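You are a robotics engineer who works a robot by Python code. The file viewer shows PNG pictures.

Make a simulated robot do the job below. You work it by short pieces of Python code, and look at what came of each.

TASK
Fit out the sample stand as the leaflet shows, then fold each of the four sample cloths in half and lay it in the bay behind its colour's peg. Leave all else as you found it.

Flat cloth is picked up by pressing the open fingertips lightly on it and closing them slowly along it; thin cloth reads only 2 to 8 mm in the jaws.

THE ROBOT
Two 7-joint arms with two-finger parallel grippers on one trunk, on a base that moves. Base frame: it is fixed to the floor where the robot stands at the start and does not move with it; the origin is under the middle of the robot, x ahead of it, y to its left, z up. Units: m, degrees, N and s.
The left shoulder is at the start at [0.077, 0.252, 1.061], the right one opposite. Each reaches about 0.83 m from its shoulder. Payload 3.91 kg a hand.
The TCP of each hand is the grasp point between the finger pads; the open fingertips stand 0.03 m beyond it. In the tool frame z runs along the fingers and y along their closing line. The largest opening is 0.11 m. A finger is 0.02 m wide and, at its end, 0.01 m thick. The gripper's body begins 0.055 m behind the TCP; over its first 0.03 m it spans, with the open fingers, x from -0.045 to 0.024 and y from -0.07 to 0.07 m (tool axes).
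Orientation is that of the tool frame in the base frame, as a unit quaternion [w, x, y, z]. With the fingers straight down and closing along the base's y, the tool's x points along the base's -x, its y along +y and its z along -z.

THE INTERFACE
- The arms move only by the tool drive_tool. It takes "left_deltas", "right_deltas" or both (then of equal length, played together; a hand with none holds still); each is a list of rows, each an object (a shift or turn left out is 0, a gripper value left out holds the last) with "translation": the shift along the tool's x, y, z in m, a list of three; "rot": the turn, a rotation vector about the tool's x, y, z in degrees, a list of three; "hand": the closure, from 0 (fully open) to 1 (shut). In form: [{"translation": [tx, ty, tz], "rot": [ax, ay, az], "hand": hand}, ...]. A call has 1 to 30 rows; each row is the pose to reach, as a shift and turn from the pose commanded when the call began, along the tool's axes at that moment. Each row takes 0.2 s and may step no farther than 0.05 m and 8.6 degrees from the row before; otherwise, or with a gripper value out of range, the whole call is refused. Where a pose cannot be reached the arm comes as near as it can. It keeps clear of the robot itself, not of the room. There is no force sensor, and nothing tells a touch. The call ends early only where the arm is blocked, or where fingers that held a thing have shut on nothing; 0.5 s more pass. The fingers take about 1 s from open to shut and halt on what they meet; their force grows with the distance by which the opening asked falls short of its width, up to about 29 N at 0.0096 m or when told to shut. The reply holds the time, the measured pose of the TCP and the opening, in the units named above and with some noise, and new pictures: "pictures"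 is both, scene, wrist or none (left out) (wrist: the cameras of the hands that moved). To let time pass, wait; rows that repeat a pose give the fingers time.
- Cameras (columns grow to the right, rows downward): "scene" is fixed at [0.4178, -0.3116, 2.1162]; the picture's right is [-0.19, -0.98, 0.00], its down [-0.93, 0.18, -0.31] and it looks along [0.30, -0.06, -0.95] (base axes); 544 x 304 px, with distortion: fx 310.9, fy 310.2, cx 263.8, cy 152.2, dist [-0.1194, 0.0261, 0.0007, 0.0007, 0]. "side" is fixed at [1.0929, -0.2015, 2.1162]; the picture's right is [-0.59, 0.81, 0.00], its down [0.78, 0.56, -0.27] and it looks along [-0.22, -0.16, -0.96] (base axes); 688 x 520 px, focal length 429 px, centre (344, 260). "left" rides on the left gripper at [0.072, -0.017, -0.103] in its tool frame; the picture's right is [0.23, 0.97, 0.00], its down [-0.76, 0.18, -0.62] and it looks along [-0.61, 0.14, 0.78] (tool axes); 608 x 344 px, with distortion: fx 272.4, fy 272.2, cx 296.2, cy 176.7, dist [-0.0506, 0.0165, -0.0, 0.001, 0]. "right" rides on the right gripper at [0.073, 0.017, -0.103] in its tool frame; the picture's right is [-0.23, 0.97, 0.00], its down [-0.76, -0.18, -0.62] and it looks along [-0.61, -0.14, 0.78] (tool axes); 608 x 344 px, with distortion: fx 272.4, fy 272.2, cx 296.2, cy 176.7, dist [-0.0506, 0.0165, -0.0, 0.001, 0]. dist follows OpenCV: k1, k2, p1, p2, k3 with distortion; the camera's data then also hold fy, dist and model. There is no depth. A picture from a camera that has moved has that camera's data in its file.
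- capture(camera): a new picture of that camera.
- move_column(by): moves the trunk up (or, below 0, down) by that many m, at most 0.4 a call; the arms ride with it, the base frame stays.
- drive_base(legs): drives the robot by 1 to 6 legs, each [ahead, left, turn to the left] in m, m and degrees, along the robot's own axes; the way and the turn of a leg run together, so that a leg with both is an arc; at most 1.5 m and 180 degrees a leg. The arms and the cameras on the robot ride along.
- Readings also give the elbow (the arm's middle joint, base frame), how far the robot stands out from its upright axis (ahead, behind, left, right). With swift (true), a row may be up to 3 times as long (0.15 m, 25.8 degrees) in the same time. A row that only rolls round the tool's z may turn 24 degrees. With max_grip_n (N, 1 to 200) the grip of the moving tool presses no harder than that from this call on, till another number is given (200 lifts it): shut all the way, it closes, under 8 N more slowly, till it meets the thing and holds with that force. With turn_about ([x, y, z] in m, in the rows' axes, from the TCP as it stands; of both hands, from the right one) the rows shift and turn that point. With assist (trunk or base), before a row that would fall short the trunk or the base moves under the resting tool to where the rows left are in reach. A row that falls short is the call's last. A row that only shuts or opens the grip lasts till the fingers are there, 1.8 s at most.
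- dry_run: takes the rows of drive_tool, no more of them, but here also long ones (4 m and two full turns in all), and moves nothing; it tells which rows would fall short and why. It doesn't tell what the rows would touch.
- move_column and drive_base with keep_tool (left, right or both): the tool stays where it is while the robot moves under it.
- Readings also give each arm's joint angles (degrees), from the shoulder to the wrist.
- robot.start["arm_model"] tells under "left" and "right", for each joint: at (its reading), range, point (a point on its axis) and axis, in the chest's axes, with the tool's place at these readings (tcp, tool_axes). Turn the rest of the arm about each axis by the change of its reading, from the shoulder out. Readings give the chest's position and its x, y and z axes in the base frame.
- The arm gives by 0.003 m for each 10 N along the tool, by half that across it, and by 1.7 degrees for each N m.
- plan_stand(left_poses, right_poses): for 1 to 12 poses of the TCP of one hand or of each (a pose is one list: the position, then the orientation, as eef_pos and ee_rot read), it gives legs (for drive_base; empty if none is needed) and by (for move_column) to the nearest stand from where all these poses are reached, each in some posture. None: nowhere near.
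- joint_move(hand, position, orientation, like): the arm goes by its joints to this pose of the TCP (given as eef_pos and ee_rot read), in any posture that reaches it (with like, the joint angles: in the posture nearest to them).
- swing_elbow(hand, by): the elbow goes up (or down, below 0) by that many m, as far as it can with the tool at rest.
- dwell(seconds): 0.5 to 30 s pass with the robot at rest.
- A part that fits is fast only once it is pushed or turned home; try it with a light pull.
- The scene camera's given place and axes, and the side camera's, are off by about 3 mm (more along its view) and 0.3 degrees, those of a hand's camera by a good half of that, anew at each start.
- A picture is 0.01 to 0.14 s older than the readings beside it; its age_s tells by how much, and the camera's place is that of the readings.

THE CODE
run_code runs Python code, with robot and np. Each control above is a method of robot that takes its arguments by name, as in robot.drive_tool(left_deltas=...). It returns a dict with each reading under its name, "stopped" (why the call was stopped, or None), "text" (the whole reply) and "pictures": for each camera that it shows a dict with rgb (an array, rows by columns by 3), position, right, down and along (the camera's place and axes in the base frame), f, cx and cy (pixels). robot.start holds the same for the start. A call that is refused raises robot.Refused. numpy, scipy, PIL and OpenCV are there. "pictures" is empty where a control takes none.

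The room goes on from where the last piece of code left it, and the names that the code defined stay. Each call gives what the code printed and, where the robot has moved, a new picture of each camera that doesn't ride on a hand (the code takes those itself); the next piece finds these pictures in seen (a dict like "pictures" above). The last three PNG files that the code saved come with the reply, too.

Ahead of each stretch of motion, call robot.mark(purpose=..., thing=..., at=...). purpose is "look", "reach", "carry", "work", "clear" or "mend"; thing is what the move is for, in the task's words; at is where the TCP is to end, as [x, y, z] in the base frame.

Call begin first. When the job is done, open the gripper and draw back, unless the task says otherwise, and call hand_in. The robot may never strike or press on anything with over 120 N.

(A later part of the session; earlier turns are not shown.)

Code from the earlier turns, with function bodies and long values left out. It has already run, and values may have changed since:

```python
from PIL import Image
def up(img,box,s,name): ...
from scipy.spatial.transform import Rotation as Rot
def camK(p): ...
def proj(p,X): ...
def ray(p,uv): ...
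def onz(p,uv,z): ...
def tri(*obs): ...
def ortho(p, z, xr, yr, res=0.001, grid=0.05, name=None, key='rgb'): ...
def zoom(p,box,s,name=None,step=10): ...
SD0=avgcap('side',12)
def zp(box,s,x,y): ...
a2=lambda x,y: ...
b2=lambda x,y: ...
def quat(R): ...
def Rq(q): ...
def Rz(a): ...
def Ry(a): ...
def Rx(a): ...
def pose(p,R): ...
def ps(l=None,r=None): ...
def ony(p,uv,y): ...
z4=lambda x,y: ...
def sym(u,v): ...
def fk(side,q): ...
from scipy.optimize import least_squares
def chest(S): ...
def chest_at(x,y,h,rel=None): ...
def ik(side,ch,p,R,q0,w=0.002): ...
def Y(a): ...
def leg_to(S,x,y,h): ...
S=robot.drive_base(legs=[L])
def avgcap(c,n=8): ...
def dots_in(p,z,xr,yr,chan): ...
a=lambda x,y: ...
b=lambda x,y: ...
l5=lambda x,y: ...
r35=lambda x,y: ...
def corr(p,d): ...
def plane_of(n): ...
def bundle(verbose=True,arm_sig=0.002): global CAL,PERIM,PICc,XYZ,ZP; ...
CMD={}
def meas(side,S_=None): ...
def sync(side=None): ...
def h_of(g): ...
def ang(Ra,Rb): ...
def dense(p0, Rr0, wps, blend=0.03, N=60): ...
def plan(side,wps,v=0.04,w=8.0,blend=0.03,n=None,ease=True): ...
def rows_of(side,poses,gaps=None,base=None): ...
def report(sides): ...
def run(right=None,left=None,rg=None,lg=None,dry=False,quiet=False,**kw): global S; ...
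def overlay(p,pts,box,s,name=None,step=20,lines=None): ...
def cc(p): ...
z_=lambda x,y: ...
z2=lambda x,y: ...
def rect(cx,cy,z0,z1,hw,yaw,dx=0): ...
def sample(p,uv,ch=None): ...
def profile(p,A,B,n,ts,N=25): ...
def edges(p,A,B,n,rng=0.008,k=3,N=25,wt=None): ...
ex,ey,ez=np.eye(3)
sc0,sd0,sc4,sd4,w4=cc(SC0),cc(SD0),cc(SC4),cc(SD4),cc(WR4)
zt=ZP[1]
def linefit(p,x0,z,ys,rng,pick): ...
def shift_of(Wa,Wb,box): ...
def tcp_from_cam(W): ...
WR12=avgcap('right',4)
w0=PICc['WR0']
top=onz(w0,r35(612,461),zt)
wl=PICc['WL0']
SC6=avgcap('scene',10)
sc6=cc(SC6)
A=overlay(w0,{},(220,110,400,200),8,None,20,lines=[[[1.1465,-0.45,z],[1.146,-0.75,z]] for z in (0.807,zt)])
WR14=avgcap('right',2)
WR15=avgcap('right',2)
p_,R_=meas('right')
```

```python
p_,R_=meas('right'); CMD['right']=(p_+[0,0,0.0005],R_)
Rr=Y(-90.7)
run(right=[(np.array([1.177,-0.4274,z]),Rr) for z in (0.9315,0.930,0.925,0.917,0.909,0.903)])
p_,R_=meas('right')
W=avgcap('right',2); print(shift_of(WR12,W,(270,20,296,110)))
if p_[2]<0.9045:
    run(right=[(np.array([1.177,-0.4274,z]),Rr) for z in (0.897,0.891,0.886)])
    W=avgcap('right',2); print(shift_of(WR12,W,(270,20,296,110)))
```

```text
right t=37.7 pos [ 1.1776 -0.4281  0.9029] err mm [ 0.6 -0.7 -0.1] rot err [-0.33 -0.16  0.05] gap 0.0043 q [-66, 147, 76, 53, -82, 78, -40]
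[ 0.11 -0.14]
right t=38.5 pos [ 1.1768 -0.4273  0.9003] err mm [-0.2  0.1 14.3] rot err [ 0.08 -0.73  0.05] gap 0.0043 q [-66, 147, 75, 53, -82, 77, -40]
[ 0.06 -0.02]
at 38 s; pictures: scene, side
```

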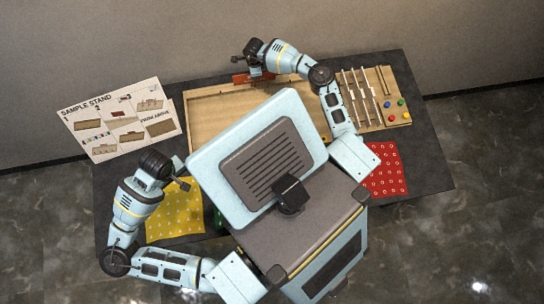

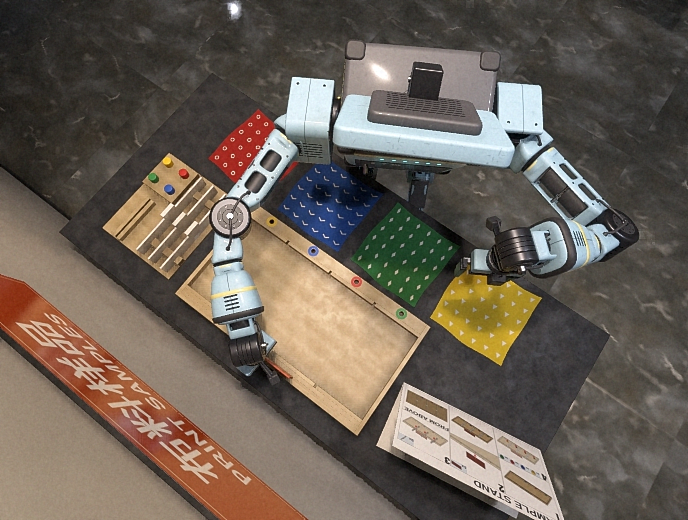

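```python
robot.mark(purpose='clear',thing='sign board',at=[1.177,-0.4274,0.97])
run(right=[(np.array([1.177,-0.4274,z]),Rr) for z in (0.891,0.895)])
run(right=[CMD['right']],rg=0.03)
for nm,y in (('1',-0.2565),('2',-0.422),('3',-0.5875)):
    yc=[]
    for x in (0.8615,1.151):
        e=edges(sd0,[x-0.002,y,zt],[x+0.002,y,zt],ey,0.007,k=2,N=5); print(nm,x,e)
for y in (-0.2555,-0.421,-0.587):
    print(edges(sd0,[0.856,y-0.001,zt],[0.856,y+0.001,zt],ex,0.005,k=1,N=5),edges(sd0,[1.156,y-0.003,zt],[1.156,y-0.001,zt],ex,0.005,k=1,N=5))
Rd=Y(-180.3)
pa=plan('right',[([1.177,-0.4274,0.985],Rr),([1.0046,-0.841,0.985],Rd),([1.0046,-0.841,0.95],Rd)],v=0.04,blend=0.035)
old=CMD['right']; CMD['right']=pa[-1]
pb=plan('right',[([1.0046,-0.841,0.885],Rd),([1.0046,-0.841,0.95],Rd),([1.005,-0.2565,0.95],Rd),([1.005,-0.2565,0.885],Rd)],v=0.08,blend=0.01)
CMD['right']=old
run(right=pa+pb,dry=True)
ortho(sd0,zt,(0.80,1.21),(-0.78,-0.07),res=0.0005,name='a.png');
```

```text
right t=39.2 pos [ 1.176  -0.4289  0.9003] err mm [-1.  -1.5  5.3] rot err [ 0.16 -0.33  0.05] gap 0.0043 q [-65, 146, 72, 54, -79, 76, -40]
right t=39.9 pos [ 1.1758 -0.429   0.8998] err mm [-1.2 -1.6  4.8] rot err [ 0.08 -0.41  0.05] gap 0.0304 q [-65, 146, 72, 54, -79, 76, -40]
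1 0.8615 [(np.float64(-2.63), -7.96), (np.float64(4.64), 6.32)]
1 1.151 [(np.float64(-4.81), -4.03), (np.float64(-1.4), 1.99)]
2 0.8615 [(np.float64(-2.19), -8.14), (np.float64(4.03), 5.68)]
2 1.151 [(np.float64(-3.68), -8.48), (np.float64(0.26), 8.18)]
3 0.8615 [(np.float64(-2.71), -8.11), (np.float64(4.29), 7.81)]
3 1.151 [(np.float64(-3.5), -6.17), (np.float64(3.06), 6.33)]
[(np.float64(0.31), -6.53)] [(np.float64(4.44), 3.79)]
[(np.float64(-1.0), -6.19)] [(np.float64(2.88), 6.05)]
[(np.float64(-1.5), -5.16)] [(np.float64(2.06), 4.97)]
27 rows: right hand would fall short: row 25, 26, 27 (row 25: joint 1, 2 at its end (1 is at the shoulder); short by 0.02 m and 0.0 degrees; another posture of the arm reaches the last pose; with assist the robot looks for a place from which the rows are in reach)
at 40 s; pictures: scene, side, a.png
```

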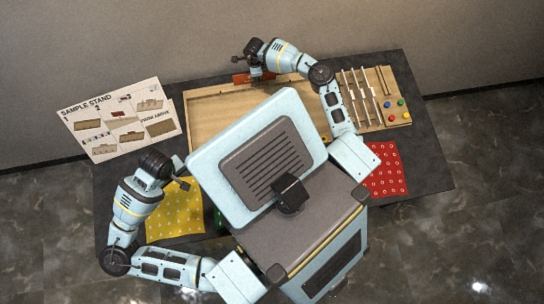

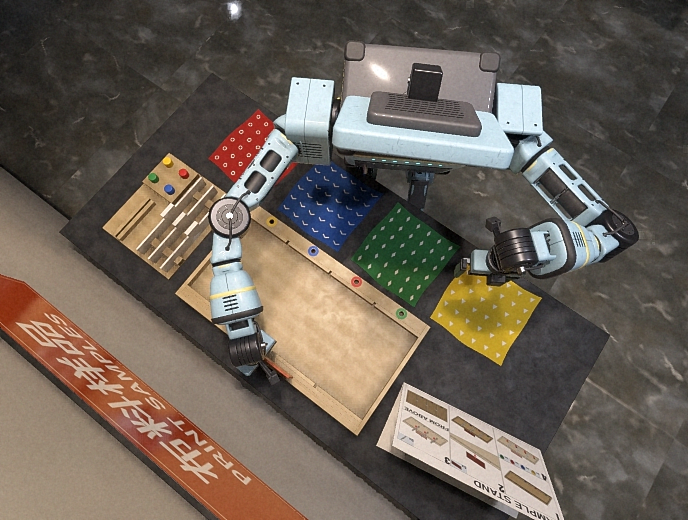

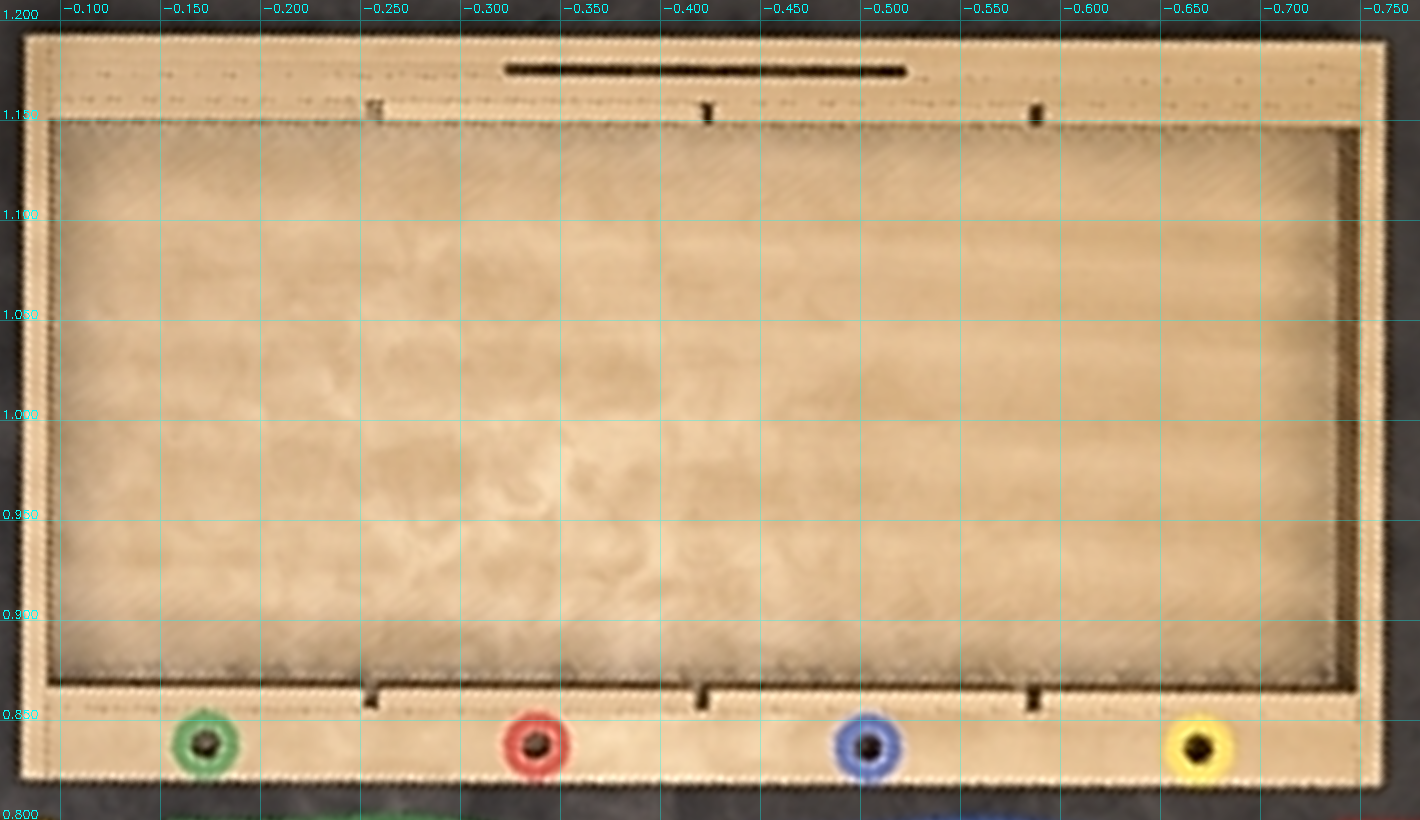

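```python
ch=chest(S)
qn=np.array(S['right_joint angles'])
q1,e,er,_=ik('right',ch,[1.165,-0.44,0.99],Rr,qn); print(q1.round(),e)
for q0 in ([105,100,-95,100,-90,70,30],[100,85,-80,100,-100,85,30]):
    q2,e,er,pts_=ik('right',ch,[1.0046,-0.841,0.96],Rd,q0); print(q2.round(),e,pts_[3])
    for t in np.linspace(0,1,9):
        p,R,pts_=fk('right',q1+(q2-q1)*t); print('  ',(ch[0]+ch[1]@p).round(3),(ch[1]@R)[:,2].round(2),(ch[0]+ch[1]@pts_[3]).round(2))
```

```text
[-55. 142.  73.  62. -78.  84. -37.] 6.306376510419929e-08
[100. 108. -82. 107. -87.  83.  30.] 3.3095417718986534e-07 [ 0.7241 -0.965   1.1841]
   [ 1.165 -0.44   0.99 ] [ 0. -0. -1.] [ 0.95 -0.66  1.2 ]
   [ 1.197 -0.528  1.079] [ 0.2  -0.16 -0.97] [ 0.93 -0.7   1.28]
   [ 1.2   -0.636  1.15 ] [ 0.29 -0.3  -0.91] [ 0.89 -0.76  1.33]
   [ 1.175 -0.748  1.19 ] [ 0.3  -0.39 -0.87] [ 0.84 -0.81  1.35]
   [ 1.132 -0.843  1.187] [ 0.25 -0.41 -0.88] [ 0.79 -0.86  1.35]
   [ 1.084 -0.905  1.145] [ 0.17 -0.36 -0.92] [ 0.75 -0.91  1.32]
   [ 1.045 -0.923  1.08 ] [ 0.11 -0.25 -0.96] [ 0.72 -0.94  1.28]
   [ 1.02  -0.897  1.012] [ 0.05 -0.12 -0.99] [ 0.72 -0.96  1.23]
   [ 1.005 -0.841  0.96 ] [ 0. -0. -1.] [ 0.72 -0.96  1.18]
[102. 108. -83. 107. -88.  84.  30.] 6.787752057707915e-08 [ 0.7238 -0.9652  1.1813]
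   [ 1.165 -0.44   0.99 ] [ 0. -0. -1.] [ 0.95 -0.66  1.2 ]
   [ 1.197 -0.529  1.08 ] [ 0.2  -0.17 -0.97] [ 0.93 -0.71  1.28]
   [ 1.2   -0.638  1.153] [ 0.3  -0.3  -0.91] [ 0.89 -0.76  1.33]
   [ 1.174 -0.751  1.193] [ 0.3  -0.39 -0.87] [ 0.84 -0.81  1.35]
   [ 1.13  -0.847  1.189] [ 0.25 -0.41 -0.88] [ 0.79 -0.87  1.35]
   [ 1.082 -0.909  1.146] [ 0.17 -0.36 -0.92] [ 0.75 -0.91  1.32]
   [ 1.043 -0.926  1.079] [ 0.1  -0.25 -0.96] [ 0.72 -0.94  1.28]
   [ 1.019 -0.899  1.012] [ 0.05 -0.12 -0.99] [ 0.71 -0.96  1.23]
   [ 1.005 -0.841  0.96 ] [ 0. -0. -1.] [ 0.72 -0.97  1.18]
at 40 s; pictures: none, as the robot has not moved
```

```python
p_,R_=meas('right'); CMD['right']=(p_+[0,0,0.0003],R_)
robot.mark(purpose='reach',thing='first divider',at=[1.0046,-0.841,0.885])
pa=plan('right',[([1.1758,-0.429,0.985],Rr),([1.0046,-0.841,0.985],Rd),([1.0046,-0.841,0.955],Rd)],v=0.043,blend=0.03)
run(right=pa,rg=0.034)
WA=avgcap('right',6); WA['tcp']=meas('right')
print(tcp_from_cam(WA))
overlay(cc(WA),{k:v for k,v in XYZ.items() if not k.startswith('dot')},(0,0,608,260),2.4,'a.png',50)
CMD0=CMD['right']
pb=plan('right',[([1.0046,-0.841,0.885],Rd),([1.0046,-0.841,0.95],Rd),([1.005,-0.2565,0.95],Rd),([1.005,-0.2565,0.885],Rd)],v=0.05,blend=0.01)
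run(right=pb,dry=True);
```

```text
right t=43.3 pos [ 1.0031 -0.8406  0.956 ] err mm [-1.5  0.4  1. ] rot err [-0.11 -0.11 -0.04] gap 0.0344 q [-37, 70, 68, 108, -98, 98, 29]
(array([ 1.0016, -0.8402,  0.9558]), array([[ 1.    , -0.0067,  0.0022],
       [-0.0067, -1.    , -0.0005],
       [ 0.0022,  0.0004, -1.    ]]))
17 rows: right hand would fall short: row 14, 15, 16, 17 (row 14: joint 1, 2 at its end (1 is at the shoulder); short by 0.017 m and 0.0 degrees; another posture of the arm reaches the last pose; with assist the robot looks for a place from which the rows are in reach)
at 43 s; pictures: scene, side, a.png
```

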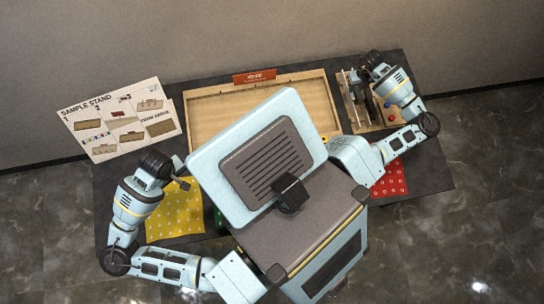

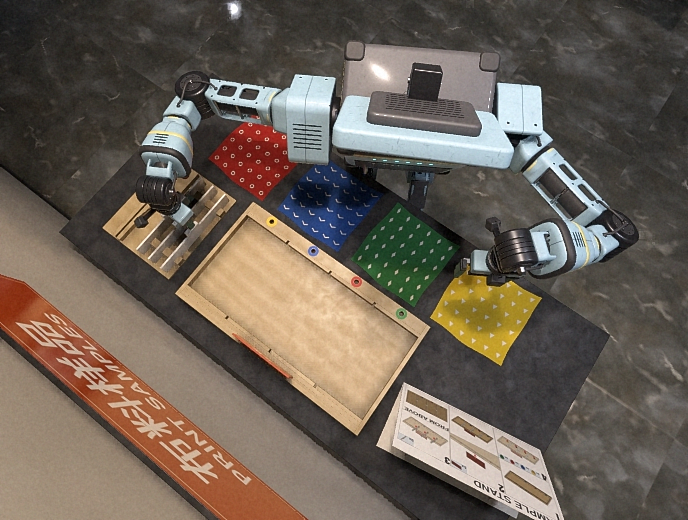

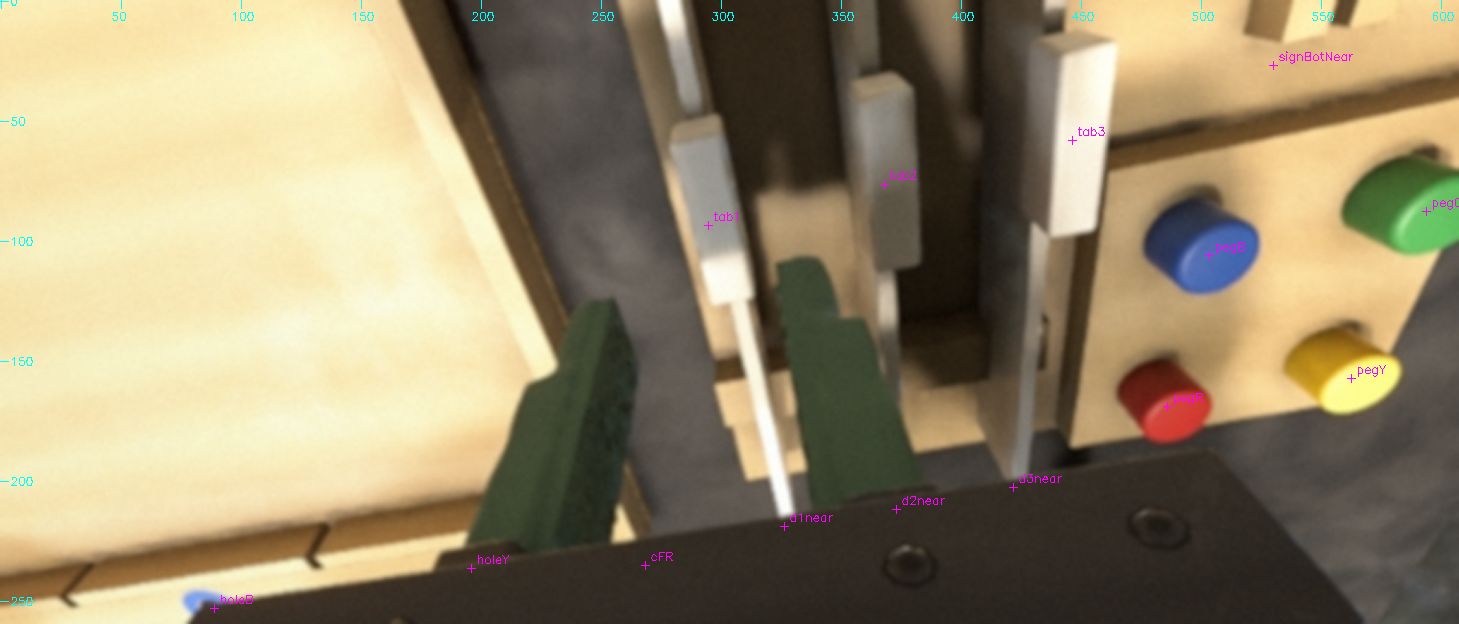

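```python
ch=chest(S); qn=np.array(S['right_joint angles'])
for q0 in ([114,105,-95,107,-90,85,30],[100,108,-82,107,-87,83,30],[125,108,-100,107,-90,90,30]):
    q2,e,er,pts_=ik('right',ch,[1.0046,-0.841,0.95],Rd,q0); print(q2.round(),e,pts_[3])
    for t in np.linspace(0,1,9):
        p,R,pts_=fk('right',qn+(q2-qn)*t); print('  ',(ch[0]+ch[1]@p).round(3),(ch[1]@R)[:,2].round(2),(ch[0]+ch[1]@pts_[3]).round(2))
```

```text
[114. 108. -94. 107. -91.  86.  30.] 8.924116621485826e-09 [ 0.7231 -0.9661  1.1601]
   [ 1.003 -0.841  0.956] [ 0. -0. -1.] [ 0.72 -0.96  1.11]
   [ 1.022 -0.779  0.943] [-0.01  0.05 -1.  ] [ 0.76 -0.95  1.1 ]
   [ 1.036 -0.734  0.946] [-0.01  0.05 -1.  ] [ 0.79 -0.93  1.11]
   [ 1.047 -0.714  0.959] [ 0.02  0.01 -1.  ] [ 0.81 -0.92  1.13]
   [ 1.054 -0.719  0.975] [ 0.04 -0.05 -1.  ] [ 0.82 -0.92  1.16]
   [ 1.055 -0.744  0.988] [ 0.06 -0.1  -0.99] [ 0.81 -0.93  1.18]
   [ 1.047 -0.782  0.992] [ 0.06 -0.12 -0.99] [ 0.78 -0.94  1.19]
   [ 1.029 -0.82   0.981] [ 0.04 -0.09 -1.  ] [ 0.75 -0.95  1.19]
   [ 1.005 -0.841  0.95 ] [-0. -0. -1.] [ 0.72 -0.97  1.16]
[ 99. 108. -83. 107. -88.  81.  30.] 6.772308294323808e-09 [ 0.7253 -0.9646  1.1846]
   [ 1.003 -0.841  0.956] [ 0. -0. -1.] [ 0.72 -0.96  1.11]
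   [ 1.021 -0.78   0.941] [-0.01  0.05 -1.  ] [ 0.76 -0.95  1.1 ]
   [ 1.034 -0.736  0.941] [-0.02  0.06 -1.  ] [ 0.79 -0.93  1.11]
   [ 1.043 -0.713  0.95 ] [-0.    0.03 -1.  ] [ 0.81 -0.92  1.13]
   [ 1.049 -0.714  0.962] [ 0.02 -0.02 -1.  ] [ 0.82 -0.92  1.15]
   [ 1.051 -0.735  0.973] [ 0.04 -0.06 -1.  ] [ 0.81 -0.92  1.18]
   [ 1.045 -0.77   0.978] [ 0.04 -0.08 -1.  ] [ 0.79 -0.94  1.2 ]
   [ 1.029 -0.81   0.973] [ 0.03 -0.07 -1.  ] [ 0.76 -0.95  1.2 ]
   [ 1.005 -0.841  0.95 ] [-0. -0. -1.] [ 0.73 -0.96  1.18]
[ 124.  108. -100.  107.  -93.   90.   30.] 4.4059273441839375e-09 [ 0.7223 -0.9658  1.1434]
   [ 1.003 -0.841  0.956] [ 0. -0. -1.] [ 0.72 -0.96  1.11]
   [ 1.023 -0.778  0.944] [-0.01  0.05 -1.  ] [ 0.76 -0.94  1.1 ]
   [ 1.039 -0.733  0.95 ] [-0.    0.04 -1.  ] [ 0.8  -0.93  1.11]
   [ 1.05  -0.715  0.966] [ 0.03 -0.01 -1.  ] [ 0.82 -0.92  1.13]
   [ 1.058 -0.723  0.985] [ 0.06 -0.07 -1.  ] [ 0.82 -0.92  1.16]
   [ 1.058 -0.752  1.   ] [ 0.08 -0.12 -0.99] [ 0.81 -0.93  1.18]
   [ 1.048 -0.792  1.003] [ 0.08 -0.14 -0.99] [ 0.78 -0.94  1.19]
   [ 1.029 -0.827  0.987] [ 0.05 -0.1  -0.99] [ 0.75 -0.96  1.18]
   [ 1.005 -0.841  0.95 ] [-0. -0. -1.] [ 0.72 -0.97  1.14]
at 43 s; pictures: none, as the robot has not moved
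```

```python
robot.mark(purpose='reach',thing='first divider',at=[1.0046,-0.841,0.885])
q2,_,_,_=ik('right',ch,[1.0046,-0.841,0.945],Rd,[116,105,-95,107,-90,85,30])
S=robot.joint_move(hand='right',position=[1.0046,-0.841,0.945],orientation=quat(Rd),like=[float(x) for x in q2])
CMD['right']=(np.array([1.0046,-0.841,0.945]),Rd); report(['right'])
WA2=avgcap('right',6); WA2['tcp']=meas('right'); print(tcp_from_cam(WA2)[0])
overlay(cc(WA2),{k:v for k,v in XYZ.items() if not k.startswith('dot')},(220,0,600,220),3.8,'a.png',20)
pb=plan('right',[([1.0046,-0.841,0.885],Rd),([1.0046,-0.841,0.95],Rd),([1.005,-0.2565,0.95],Rd),([1.005,-0.2565,0.885],Rd)],v=0.05,blend=0.01)
run(right=pb,dry=True);
```

```text
right t=49.5 pos [ 1.0042 -0.841   0.9446] err mm [-0.4  0.  -0.4] rot err [-0.23 -0.11 -0.16] gap 0.0344 q [108, 108, -91, 107, -90, 84, 30]
[ 1.003  -0.8407  0.9446]
17 rows: every row is in reach
at 50 s; pictures: scene, side, a.png
```

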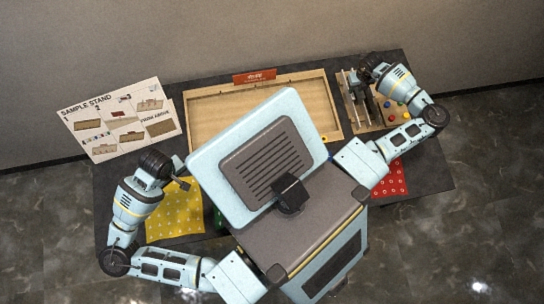

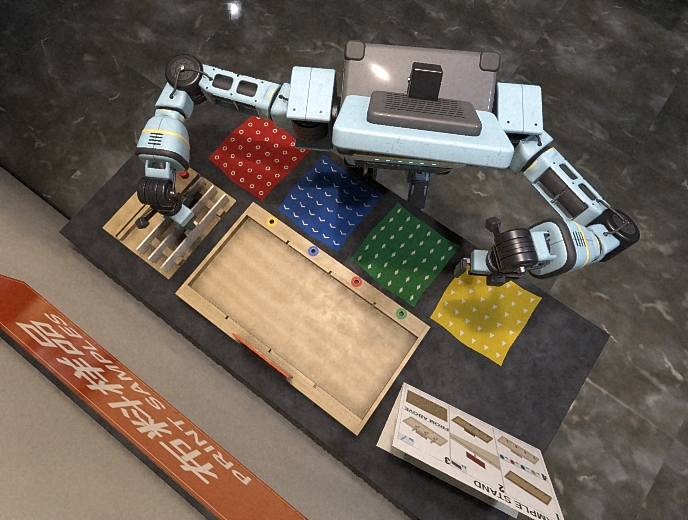

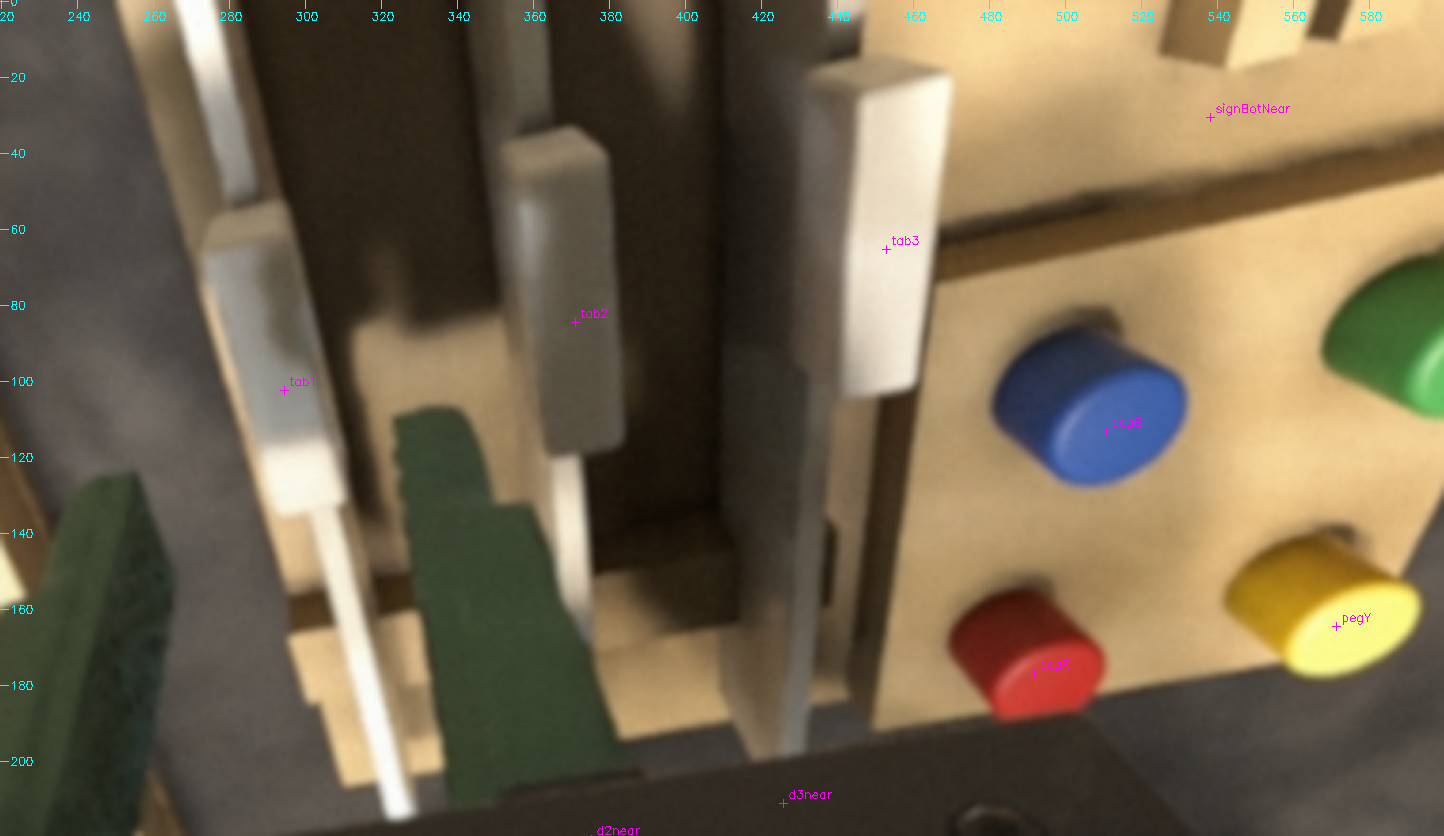

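```python
def E(*a,**k): return [(float(x),float(y)) for x,y in edges(*a,**k)]
def meas_div(W,y0,zt_=0.8775,zd=0.857):
    w=cc(W)
    print('tab y',E(w,[0.985,y0,zt_],[0.995,y0,zt_],ey,0.011,k=2),E(w,[1.012,y0,zt_],[1.024,y0,zt_],ey,0.011,k=3))
    print('tab x',E(w,[0.9795,y0-0.006,zt_],[0.9795,y0-0.004,zt_],ex,0.005,k=1),E(w,[0.9795,y0+0.006,zt_],[0.9795,y0+0.004,zt_],ex,0.005,k=1),E(w,[1.0295,y0-0.004,zt_],[1.0295,y0+0.004,zt_],ex,0.005,k=2))
    for x in (0.885,0.91,0.94,1.04,1.05): print(x,E(w,[x-0.004,y0,zd],[x+0.004,y0,zd],ey,0.006,k=2))
    print('tcp',tcp_from_cam(W)[0])
meas_div(WA2,-0.841); meas_div(WA,-0.841)
for y in (-0.841,-0.891,-0.941):
    print('side',y,E(sd0,[1.1555,y-0.001,0.857],[1.1555,y+0.001,0.857],ex,0.008,k=1),E(sd0,[0.853,y-0.001,0.857],[0.853,y+0.001,0.857],ex,0.008,k=1),
      E(sd0,[1.0295,y-0.003,0.8775],[1.0295,y+0.003,0.8775],ex,0.008,k=1),E(sd0,[0.9795,y-0.003,0.8775],[0.9795,y+0.003,0.8775],ex,0.008,k=1),
      E(sd0,[0.87,y,0.857],[0.90,y,0.857],ey,0.007,k=2),E(sd0,[1.11,y,0.857],[1.14,y,0.857],ey,0.007,k=2))
```

```text
tab y [(-7.7, 11.78), (9.62, -13.89)] [(-7.84, 10.38), (7.56, 5.65), (9.62, -16.42)]
tab x [(0.13, 4.53)] [(0.0, 2.74)] [(-3.88, 0.65), (0.87, 1.01)]
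0.885 [(-2.1, 5.45), (4.35, -6.17)]
0.91 [(-2.1, 6.28), (4.12, -4.01)]
0.94 [(-2.17, 8.63), (4.2, -8.28)]
1.04 [(-2.25, 5.11), (3.68, -5.24)]
1.05 [(-2.25, 8.43), (3.68, -8.73)]
tcp [ 1.003  -0.8407  0.9446]
tab y [(-8.25, 13.89), (8.8, -11.0)] [(-10.04, 10.79), (-7.98, 5.3), (8.52, -14.68)]
tab x [(-1.13, 1.85)] [(-0.87, 1.84)] [(-1.75, -1.57), (3.38, -2.89)]
0.885 [(-3.6, 4.53), (2.7, -4.45)]
0.91 [(-3.97, 6.36), (2.33, -4.38)]
0.94 [(-4.35, 9.25), (2.25, -9.97)]
1.04 [(-4.95, 5.24), (0.98, -5.5)]
1.05 [(-5.03, 8.17), (0.9, -8.43)]
tcp [ 1.0016 -0.8402  0.9558]
side -0.841 [(0.3, -5.32)] [(-3.3, 6.15)] [(-0.3, -8.68)] [(0.2, 7.25)] [(-2.54, 5.66), (3.68, -5.63)] [(-3.85, 7.53), (2.54, -6.27)]
side -0.891 [(-0.6, -5.39)] [(-4.1, 8.16)] [(-0.6, -8.54)] [(-0.1, 7.18)] [(-2.45, 6.33), (3.85, -5.68)] [(-3.59, 6.97), (2.62, -6.17)]
side -0.941 [(-1.1, -3.56)] [(-0.6, 7.31)] [(-1.2, -6.94)] [(-0.7, 11.24)] [(-3.24, 6.63), (3.85, -6.01)] [(-3.24, 4.47), (2.8, -6.45)]
at 50 s; pictures: none, as the robot has not moved
```

```python
def ypr(R,Rref): return np.degrees(Rot.from_matrix(R@Rref.T).as_rotvec()).round(2)
print(ypr(tcp_from_cam(WA2)[1],Y(-180)))
Rd=Y(-180.1)
run(right=plan('right',[([1.0062,-0.8413,0.884],Rd)],v=0.03))
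run(right=[CMD['right']],rg=0.0)
WA3=avgcap('right',4); print(tcp_from_cam(WA3)[0],ypr(tcp_from_cam(WA3)[1],Y(-180)))
zoom(WA3,(180,0,420,240),3,'a.png',20)
robot.mark(purpose='carry',thing='first divider',at=[1.008,-0.256,0.886])
Rn=Y(-180.3)
pb=plan('right',[([1.0062,-0.8413,0.91],Rd),([1.0062,-0.8413,0.965],Rd),([1.008,-0.2565,0.965],Rn)],v=0.043,blend=0.025)
r=run(right=pb,dry=True)
if 'every row' in r['text'] and S['right_finger_gap']>0.01:
    run(right=pb)
    WA4=avgcap('right',6); SDa=avgcap('side',6); print(tcp_from_cam(WA4)[0],ypr(tcp_from_cam(WA4)[1],Y(-180)))
    overlay(cc(WA4),{k:v for k,v in XYZ.items() if not k.startswith('dot')},(0,0,608,260),2.4,'b.png',50)
    zoom(SDa,(290,270,410,400),8,'c.png')
```

```text
[-0.09 -0.14 -0.55]
right t=50.8 pos [ 1.0066 -0.8414  0.8837] err mm [ 0.4 -0.1 -0.3] rot err [-0.11  0.    0.1 ] gap 0.0344 q [104, 105, -98, 105, -92, 72, 30]
right t=51.4 pos [ 1.0057 -0.8412  0.8838] err mm [-0.5  0.1 -0.2] rot err [-0.11  0.    0.1 ] gap 0.0133 q [104, 105, -98, 105, -92, 72, 30]
[ 1.0046 -0.841   0.8835] [-0.09 -0.07 -0.07]
17 rows: every row is in reach
right t=55.2 pos [ 1.0083 -0.2564  0.9647] err mm [ 0.3  0.1 -0.3] rot err [-0.   -0.23  0.3 ] gap 0.0133 q [112, 20, -87, 74, -93, 91, 84]
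[ 1.0072 -0.2562  0.9647] [ 0.03 -0.27 -0.09]
at 55 s; pictures: scene, side, a.png, b.png, c.png
```

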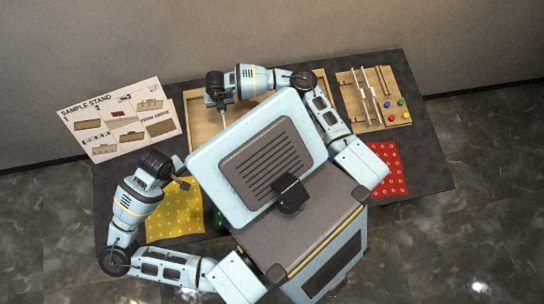

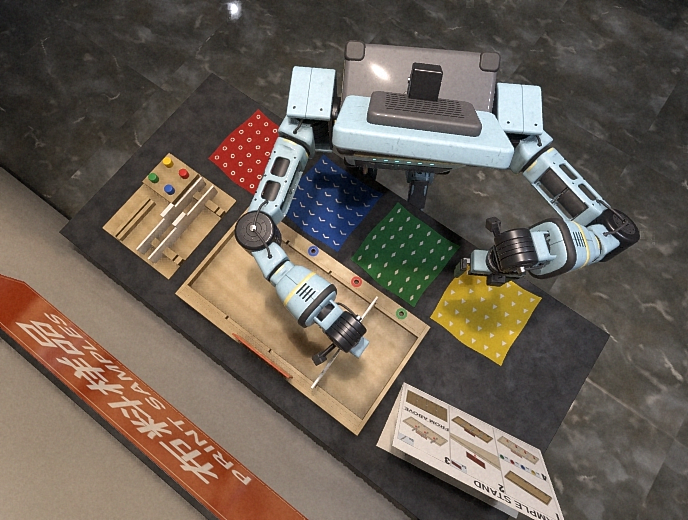

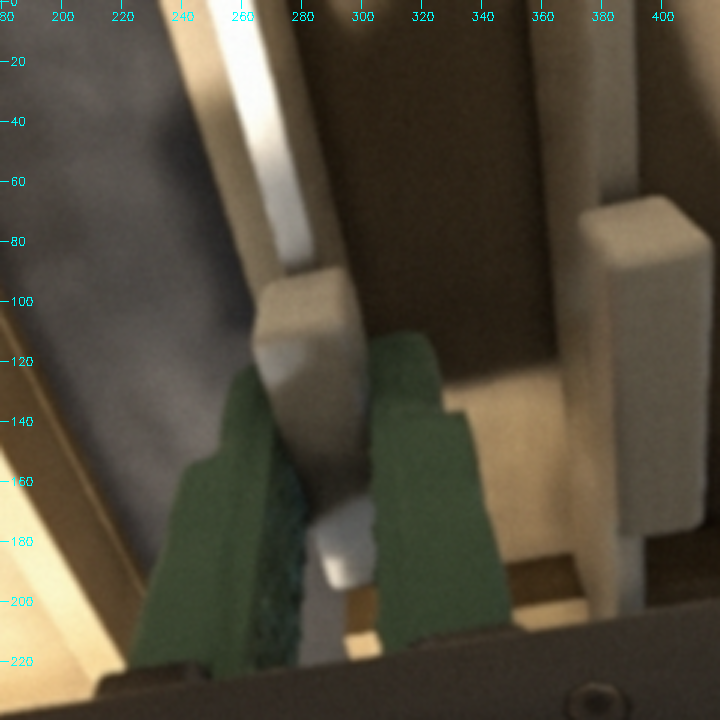

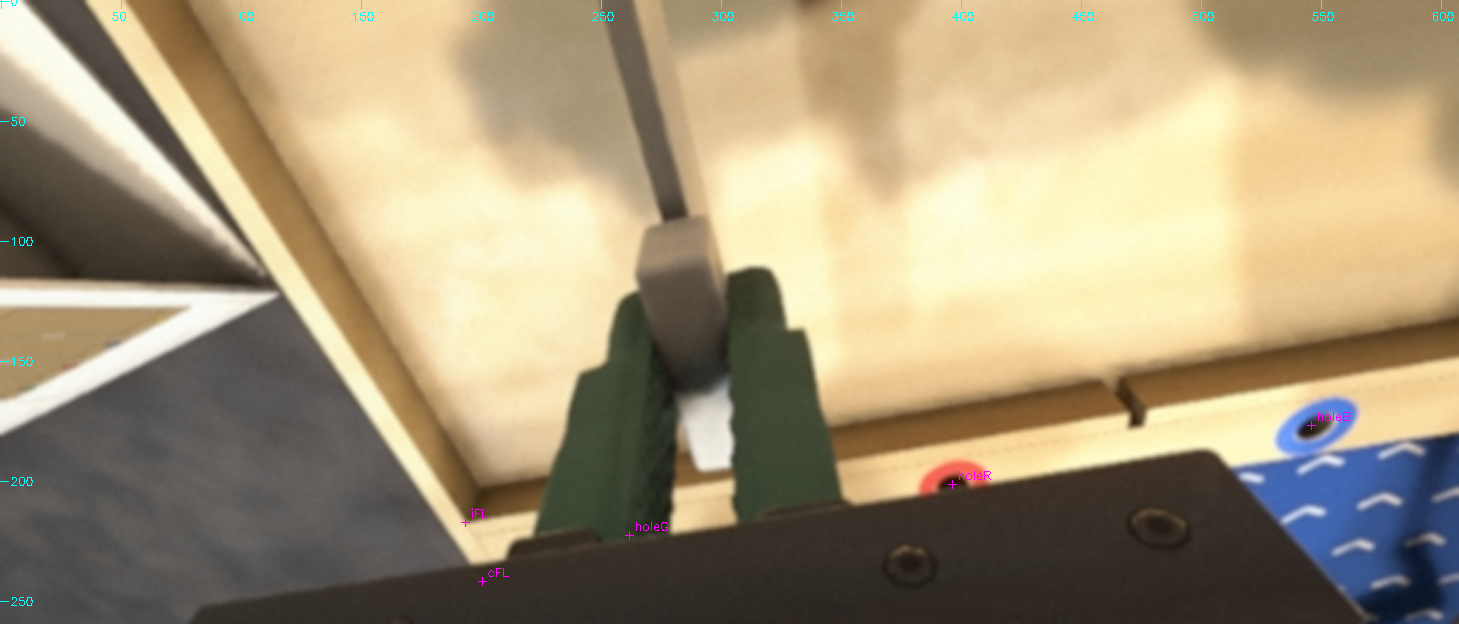

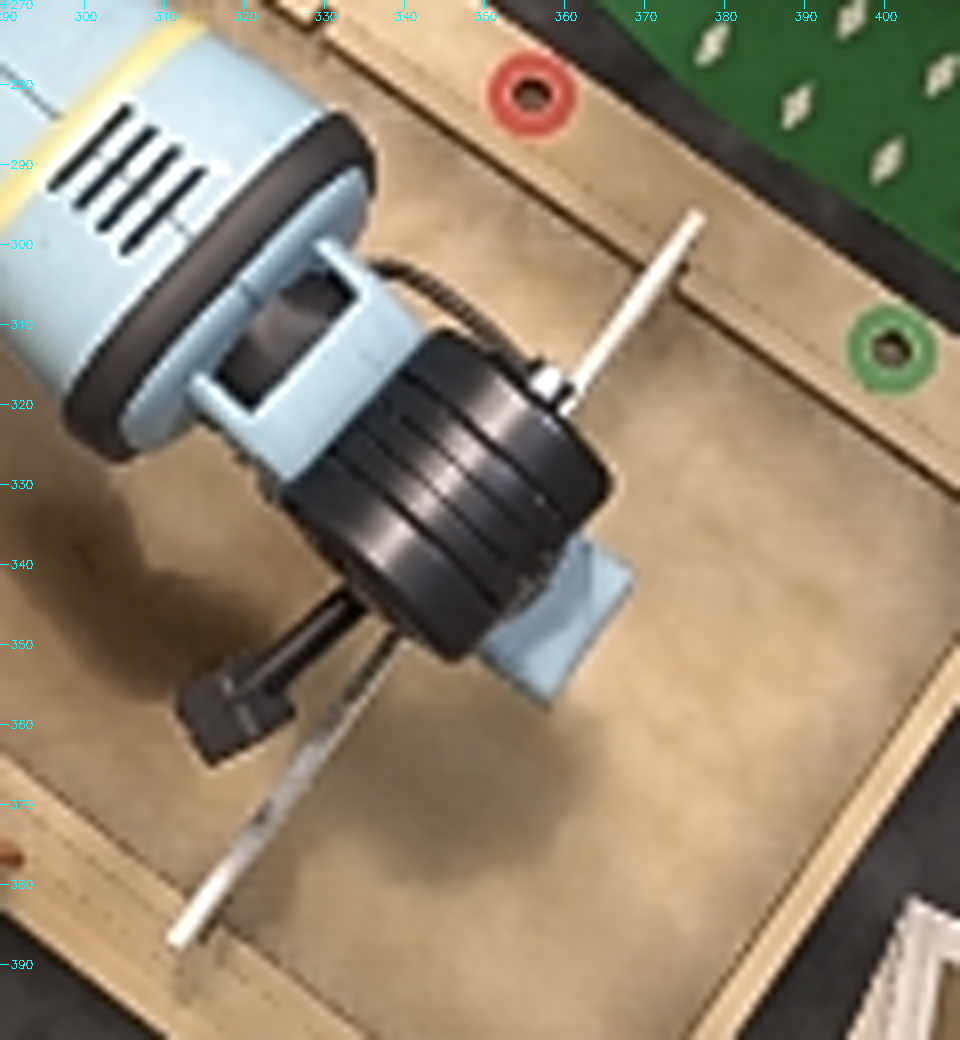

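```python
NOT={1:(-0.2555,-0.2569,1.0078),2:(-0.4211,-0.4223,1.007),3:(-0.5867,-0.5879,1.0063)}
def side_div(P_,k,ztop):
    p=cc(P_); yf,yr,xc=NOT[k]; yl=lambda x: yf+(yr-yf)*(x-0.8615)/(1.151-0.8615)
    for x0,x1 in ((0.862,0.885),(0.885,0.915),(1.10,1.125),(1.13,1.152)):
        e=E(p,[x0,yl(x0),ztop],[x1,yl(x1),ztop],ey,0.008,k=3); print('  x',x0,e)
    print('  ends',E(p,[xc-0.152,yf-0.001,ztop],[xc-0.152,yf+0.001,ztop],ex,0.007,k=2),E(p,[xc+0.152,yr-0.001,ztop],[xc+0.152,yr+0.001,ztop],ex,0.007,k=2))
side_div(SDa,1,0.938)
w=cc(WA4)
print('hand: div',[E(w,[x-0.004,-0.2562,0.938],[x+0.004,-0.2562,0.938],ey,0.005,k=2) for x in (1.04,1.05,1.06)])
print('hand: tab end',E(w,[0.983,-0.254,0.9585],[0.983,-0.258,0.9585],ex,0.005,k=1))
print('hand: left wall',[E(w,[x-0.01,-0.0935,zt],[x+0.01,-0.0935,zt],ey,0.015,k=2) for x in (0.9,0.95,1.0,1.05)])
print('side: left wall',[E(sd0,[x-0.01,-0.0935,zt],[x+0.01,-0.0935,zt],ey,0.015,k=3) for x in (0.9,0.95,1.0,1.05)])
print('hand: front rail',[E(w,[0.8665,y-0.01,zt],[0.8665,y+0.01,zt],ex,0.006,k=1) for y in (-0.125,-0.32,-0.38,-0.46,-0.54)])
print('side: front rail',[E(sd0,[0.8665,y-0.01,zt],[0.8665,y+0.01,zt],ex,0.006,k=2) for y in (-0.125,-0.32,-0.38,-0.46,-0.54)])
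def ring(p,X,r=0.0165,z=None):
    # centre of a coloured ring from radial edges
    X=np.array(X,float)
    for it in range(2):
        A=[];b=[]
        for a_ in np.linspace(0,2*np.pi,24,endpoint=False):
            n=np.array([np.cos(a_),np.sin(a_),0]); t=np.array([-n[1],n[0],0]); ts=np.linspace(-0.0035,0.0035,71)
            pr=profile(p,X+r*n-0.0015*t,X+r*n+0.0015*t,n,ts,5); m=np.linalg.norm(np.gradient(pr,axis=0),axis=1); i=m.argmax()
            if 2<i<68: A.append([n[0],n[1],1]); b.append(ts[i])
        A=np.array(A);b=np.array(b); s=least_squares(lambda x:A@x-b,np.zeros(3),loss='cauchy',f_scale=0.0003).x; X[:2]+=s[:2]; r+=s[2]
    return X,round(r,4),len(b)
print(ring(w,XYZ['holeB']),ring(sd0,XYZ['holeB']))
```

```text
x 0.862 [(-6.2, -1.58), (-2.8, 7.83), (3.1, -7.47)]
  x 0.885 [(-6.5, -1.91), (-2.9, 8.1), (3.6, -6.09)]
  x 1.1 [(-3.5, -1.51), (-0.2, 1.34), (5.2, -2.64)]
  x 1.13 [(-6.5, -1.34), (-3.1, 7.42), (3.7, -7.69)]
  ends [(2.01, 5.16), (5.42, -0.77)] [(-0.26, -7.82), (2.71, 2.9)]
hand: div [[(-2.0, -6.66), (3.63, 6.97)], [(-1.94, -5.68), (3.63, 6.31)], [(-2.06, -5.75), (3.56, 5.43)]]
hand: tab end [(-2.06, 3.85)]
hand: left wall [[(-0.37, 9.97), (12.19, -12.88)], [(-0.56, 9.8), (12.0, -14.25)], [(-0.75, 10.7), (11.62, -15.61)], [(-1.12, 12.22), (11.25, -18.45)]]
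side: left wall [[(-2.62, -5.91), (0.75, 11.85), (12.56, -18.81)], [(-2.81, -6.14), (0.56, 11.76), (12.38, -19.92)], [(-3.19, -4.51), (0.38, 10.54), (12.0, -17.81)], [(-3.0, -6.91), (0.19, 11.91), (11.81, -19.58)]]
hand: front rail [[(-0.07, -3.36)], [(-1.72, -4.0)], [(-2.25, -3.9)], [(-2.77, -4.64)], [(-3.45, -4.27)]]
side: front rail [[(0.23, -7.14), (4.35, 4.46)], [(-0.82, -6.65), (3.3, 4.63)], [(-1.12, -6.84), (3.0, 5.02)], [(-1.58, -7.31), (2.48, 4.32)], [(-1.88, -6.88), (2.17, 4.34)]]
(array([ 0.8343, -0.5068,  0.8372]), np.float64(0.0167), 23) (array([ 0.8361, -0.5036,  0.8372]), np.float64(0.0167), 23)
at 55 s; pictures: none, as the robot has not moved
```

```python
run(right=plan('right',[([1.007,-0.2567,0.919],Rn)],v=0.025))
WA5=avgcap('right',4); SDa=avgcap('side',8); print(tcp_from_cam(WA5)[0],ypr(tcp_from_cam(WA5)[1],Y(-180)))
side_div(SDa,1,tcp_from_cam(WA5)[0][2]-0.0265)
def ends_view(P_,k,name):
    ims=[]
    for X in ([0.858,NOT[k][0],0.86],[1.156,NOT[k][1],0.86]):
        u,v=np.round(proj(sd0,X)[0]).astype(int); box=(u-14,v-14,u+14,v+14)
        ims.append(np.vstack([zoom(P_,box,16,None,5),zoom(SD0,box,16,None,5)]))
    Image.fromarray(np.hstack(ims)).save(name)
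ends_view(SDa,1,'a.png')
```

```text
right t=56.1 pos [ 1.0069 -0.2568  0.9189] err mm [-0.1 -0.1 -0.1] rot err [-0.   -0.23  0.3 ] gap 0.0133 q [108, 20, -88, 73, -96, 88, 84]
[ 1.0055 -0.2566  0.919 ] [ 0.05 -0.2  -0.09]
  x 0.862 [(-3.6, 7.84), (2.6, -8.14), (7.0, 2.22)]
  x 0.885 [(-7.1, -1.89), (-3.3, 7.44), (2.8, -6.41)]
  x 1.1 [(-3.0, 3.19), (2.3, -3.0), (7.1, 0.68)]
  x 1.13 [(-7.3, -1.13), (-3.7, 8.09), (2.9, -6.06)]
  ends [(0.26, 3.63), (6.47, 1.53)] [(-1.49, -4.23), (1.84, 1.23)]
at 56 s; pictures: scene, side, a.png
```

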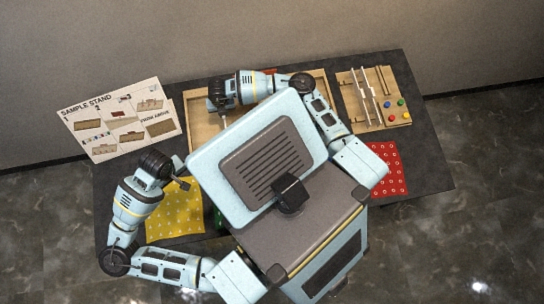

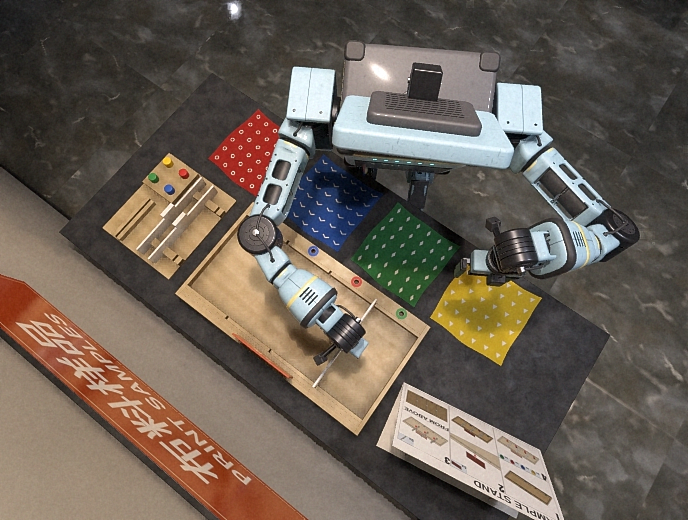

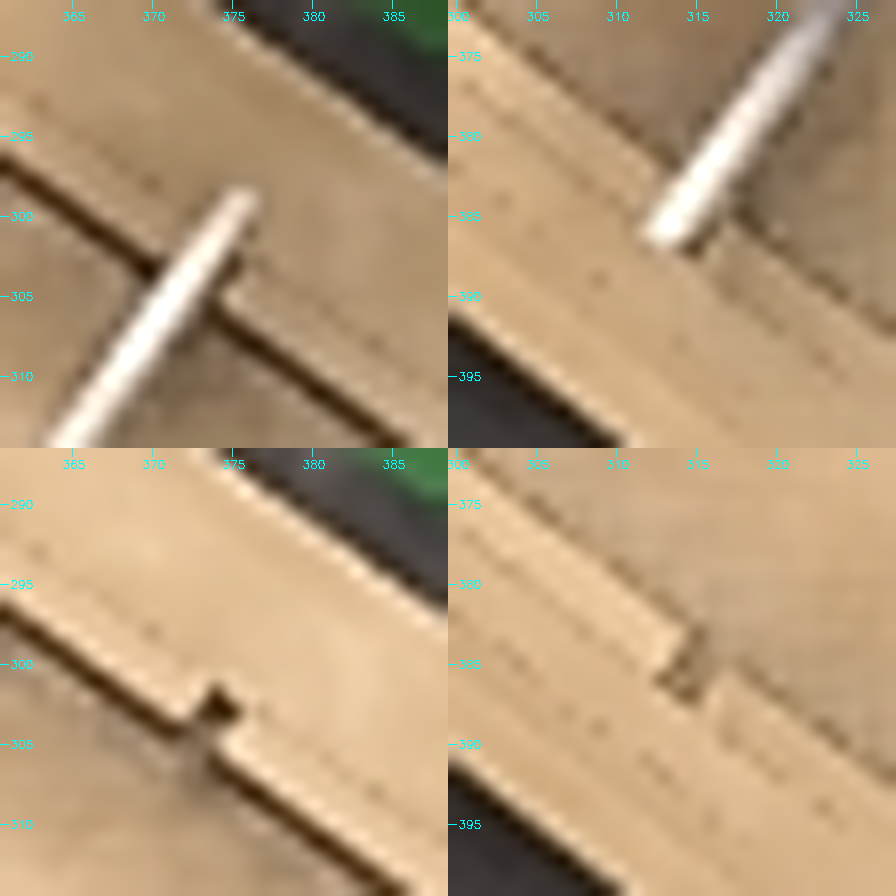

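```python
robot.mark(purpose='work',thing='first divider',at=[1.0075,-0.2564,0.886])
run(right=[(np.array([1.0075,-0.2564,z]),Rn) for z in (0.916,0.912,0.907)])
W=avgcap('right',2); print(tcp_from_cam(W)[0],ypr(tcp_from_cam(W)[1],Y(-180)),shift_of(WA5,W,(262,95,298,125)))
if meas('right')[0][2]<0.908:
    run(right=[(np.array([1.0075,-0.2564,z]),Rn) for z in (0.901,0.895,0.889,0.884)])
    W=avgcap('right',2); print(tcp_from_cam(W)[0],ypr(tcp_from_cam(W)[1],Y(-180)),shift_of(WA5,W,(262,95,298,125)))
SDa=avgcap('side',6); ends_view(SDa,1,'a.png')
```

```text
right t=56.9 pos [ 1.0078 -0.2566  0.9068] err mm [ 0.3 -0.2 -0.2] rot err [-0.   -0.23  0.19] gap 0.0133 q [107, 20, -89, 73, -97, 86, 84]
[ 1.0067 -0.2562  0.9067] [ 0.08 -0.24 -0.1 ] [-0.06 -0.04]
right t=58.1 pos [ 1.0072 -0.2567  0.8836] err mm [-0.3 -0.3 -0.4] rot err [-0.   -0.23  0.3 ] gap 0.0133 q [105, 19, -90, 72, -98, 84, 83]
[ 1.006  -0.2563  0.8836] [ 0.08 -0.21 -0.1 ] [-0.09  0.08]
at 58 s; pictures: scene, side, a.png
```

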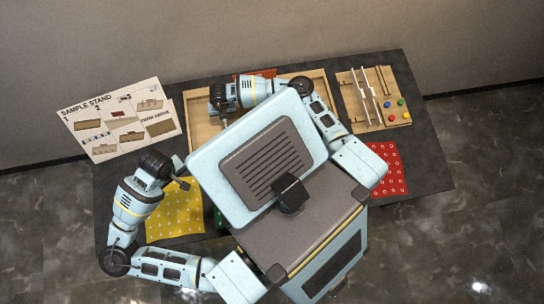

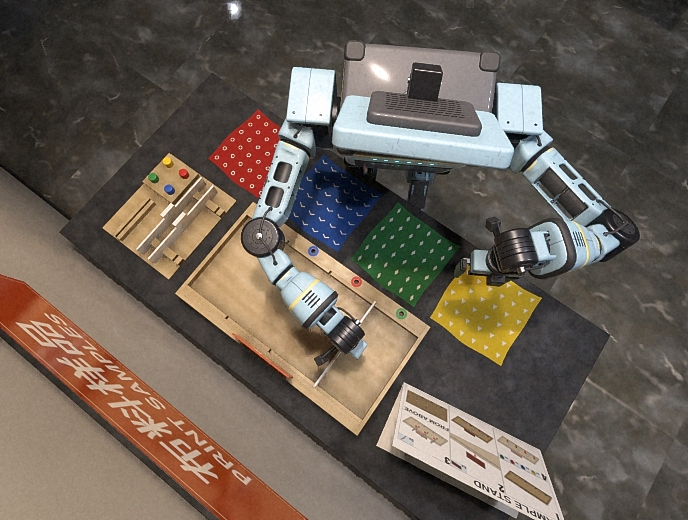

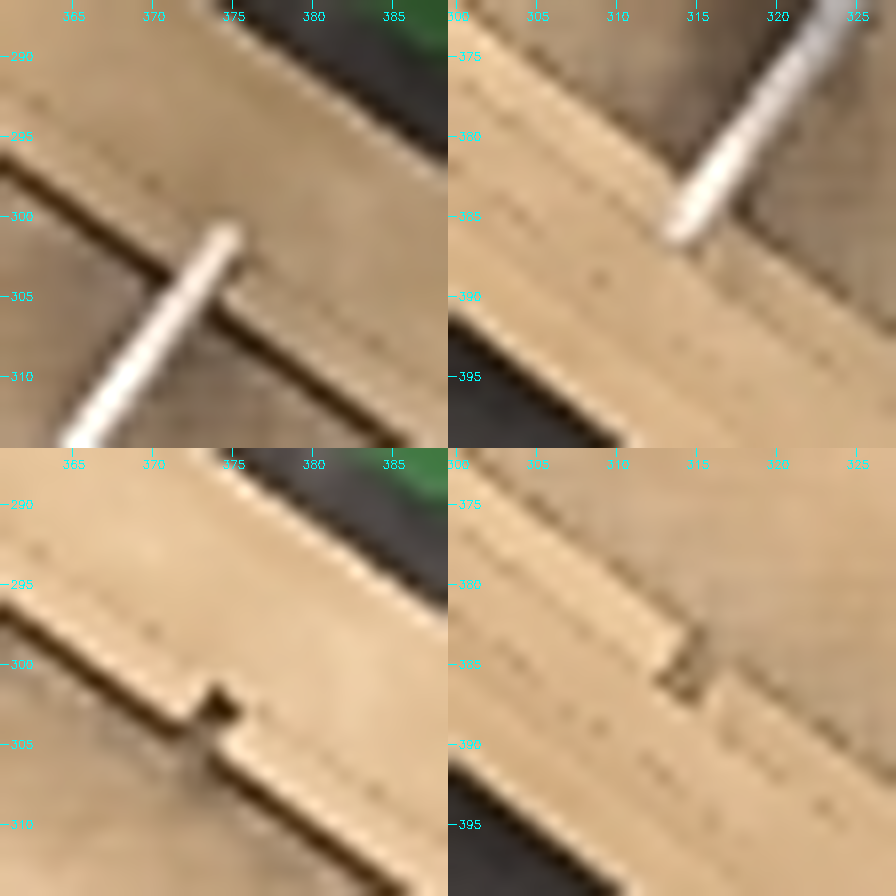

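```python
for zs in ((0.880,),(0.876,0.872)):
    run(right=[(np.array([1.0075,-0.2564,z]),Rn) for z in zs])
    W=avgcap('right',2); print(tcp_from_cam(W)[0],ypr(tcp_from_cam(W)[1],Y(-180)),shift_of(WA5,W,(262,95,298,125)))
WA6=avgcap('right',4)
zoom(WA6,(0,0,608,260),2.4,'a.png',50);
```

```text
right t=58.6 pos [ 1.0074 -0.2566  0.8832] err mm [-0.1 -0.2  3.2] rot err [ 0.11 -0.11  0.3 ] gap 0.0133 q [104, 19, -90, 71, -98, 84, 83]
[ 1.0063 -0.2562  0.8832] [ 0.1  -0.18 -0.1 ] [-0.03  0.04]
right t=59.2 pos [ 1.0074 -0.2563  0.8832] err mm [-0.1  0.1 11.2] rot err [-0.11 -0.11  0.3 ] gap 0.0133 q [104, 19, -90, 71, -98, 84, 83]
[ 1.0063 -0.2558  0.8832] [-0.02 -0.18 -0.1 ] [-0.07  0.08]
at 59 s; pictures: scene, side, a.png
```

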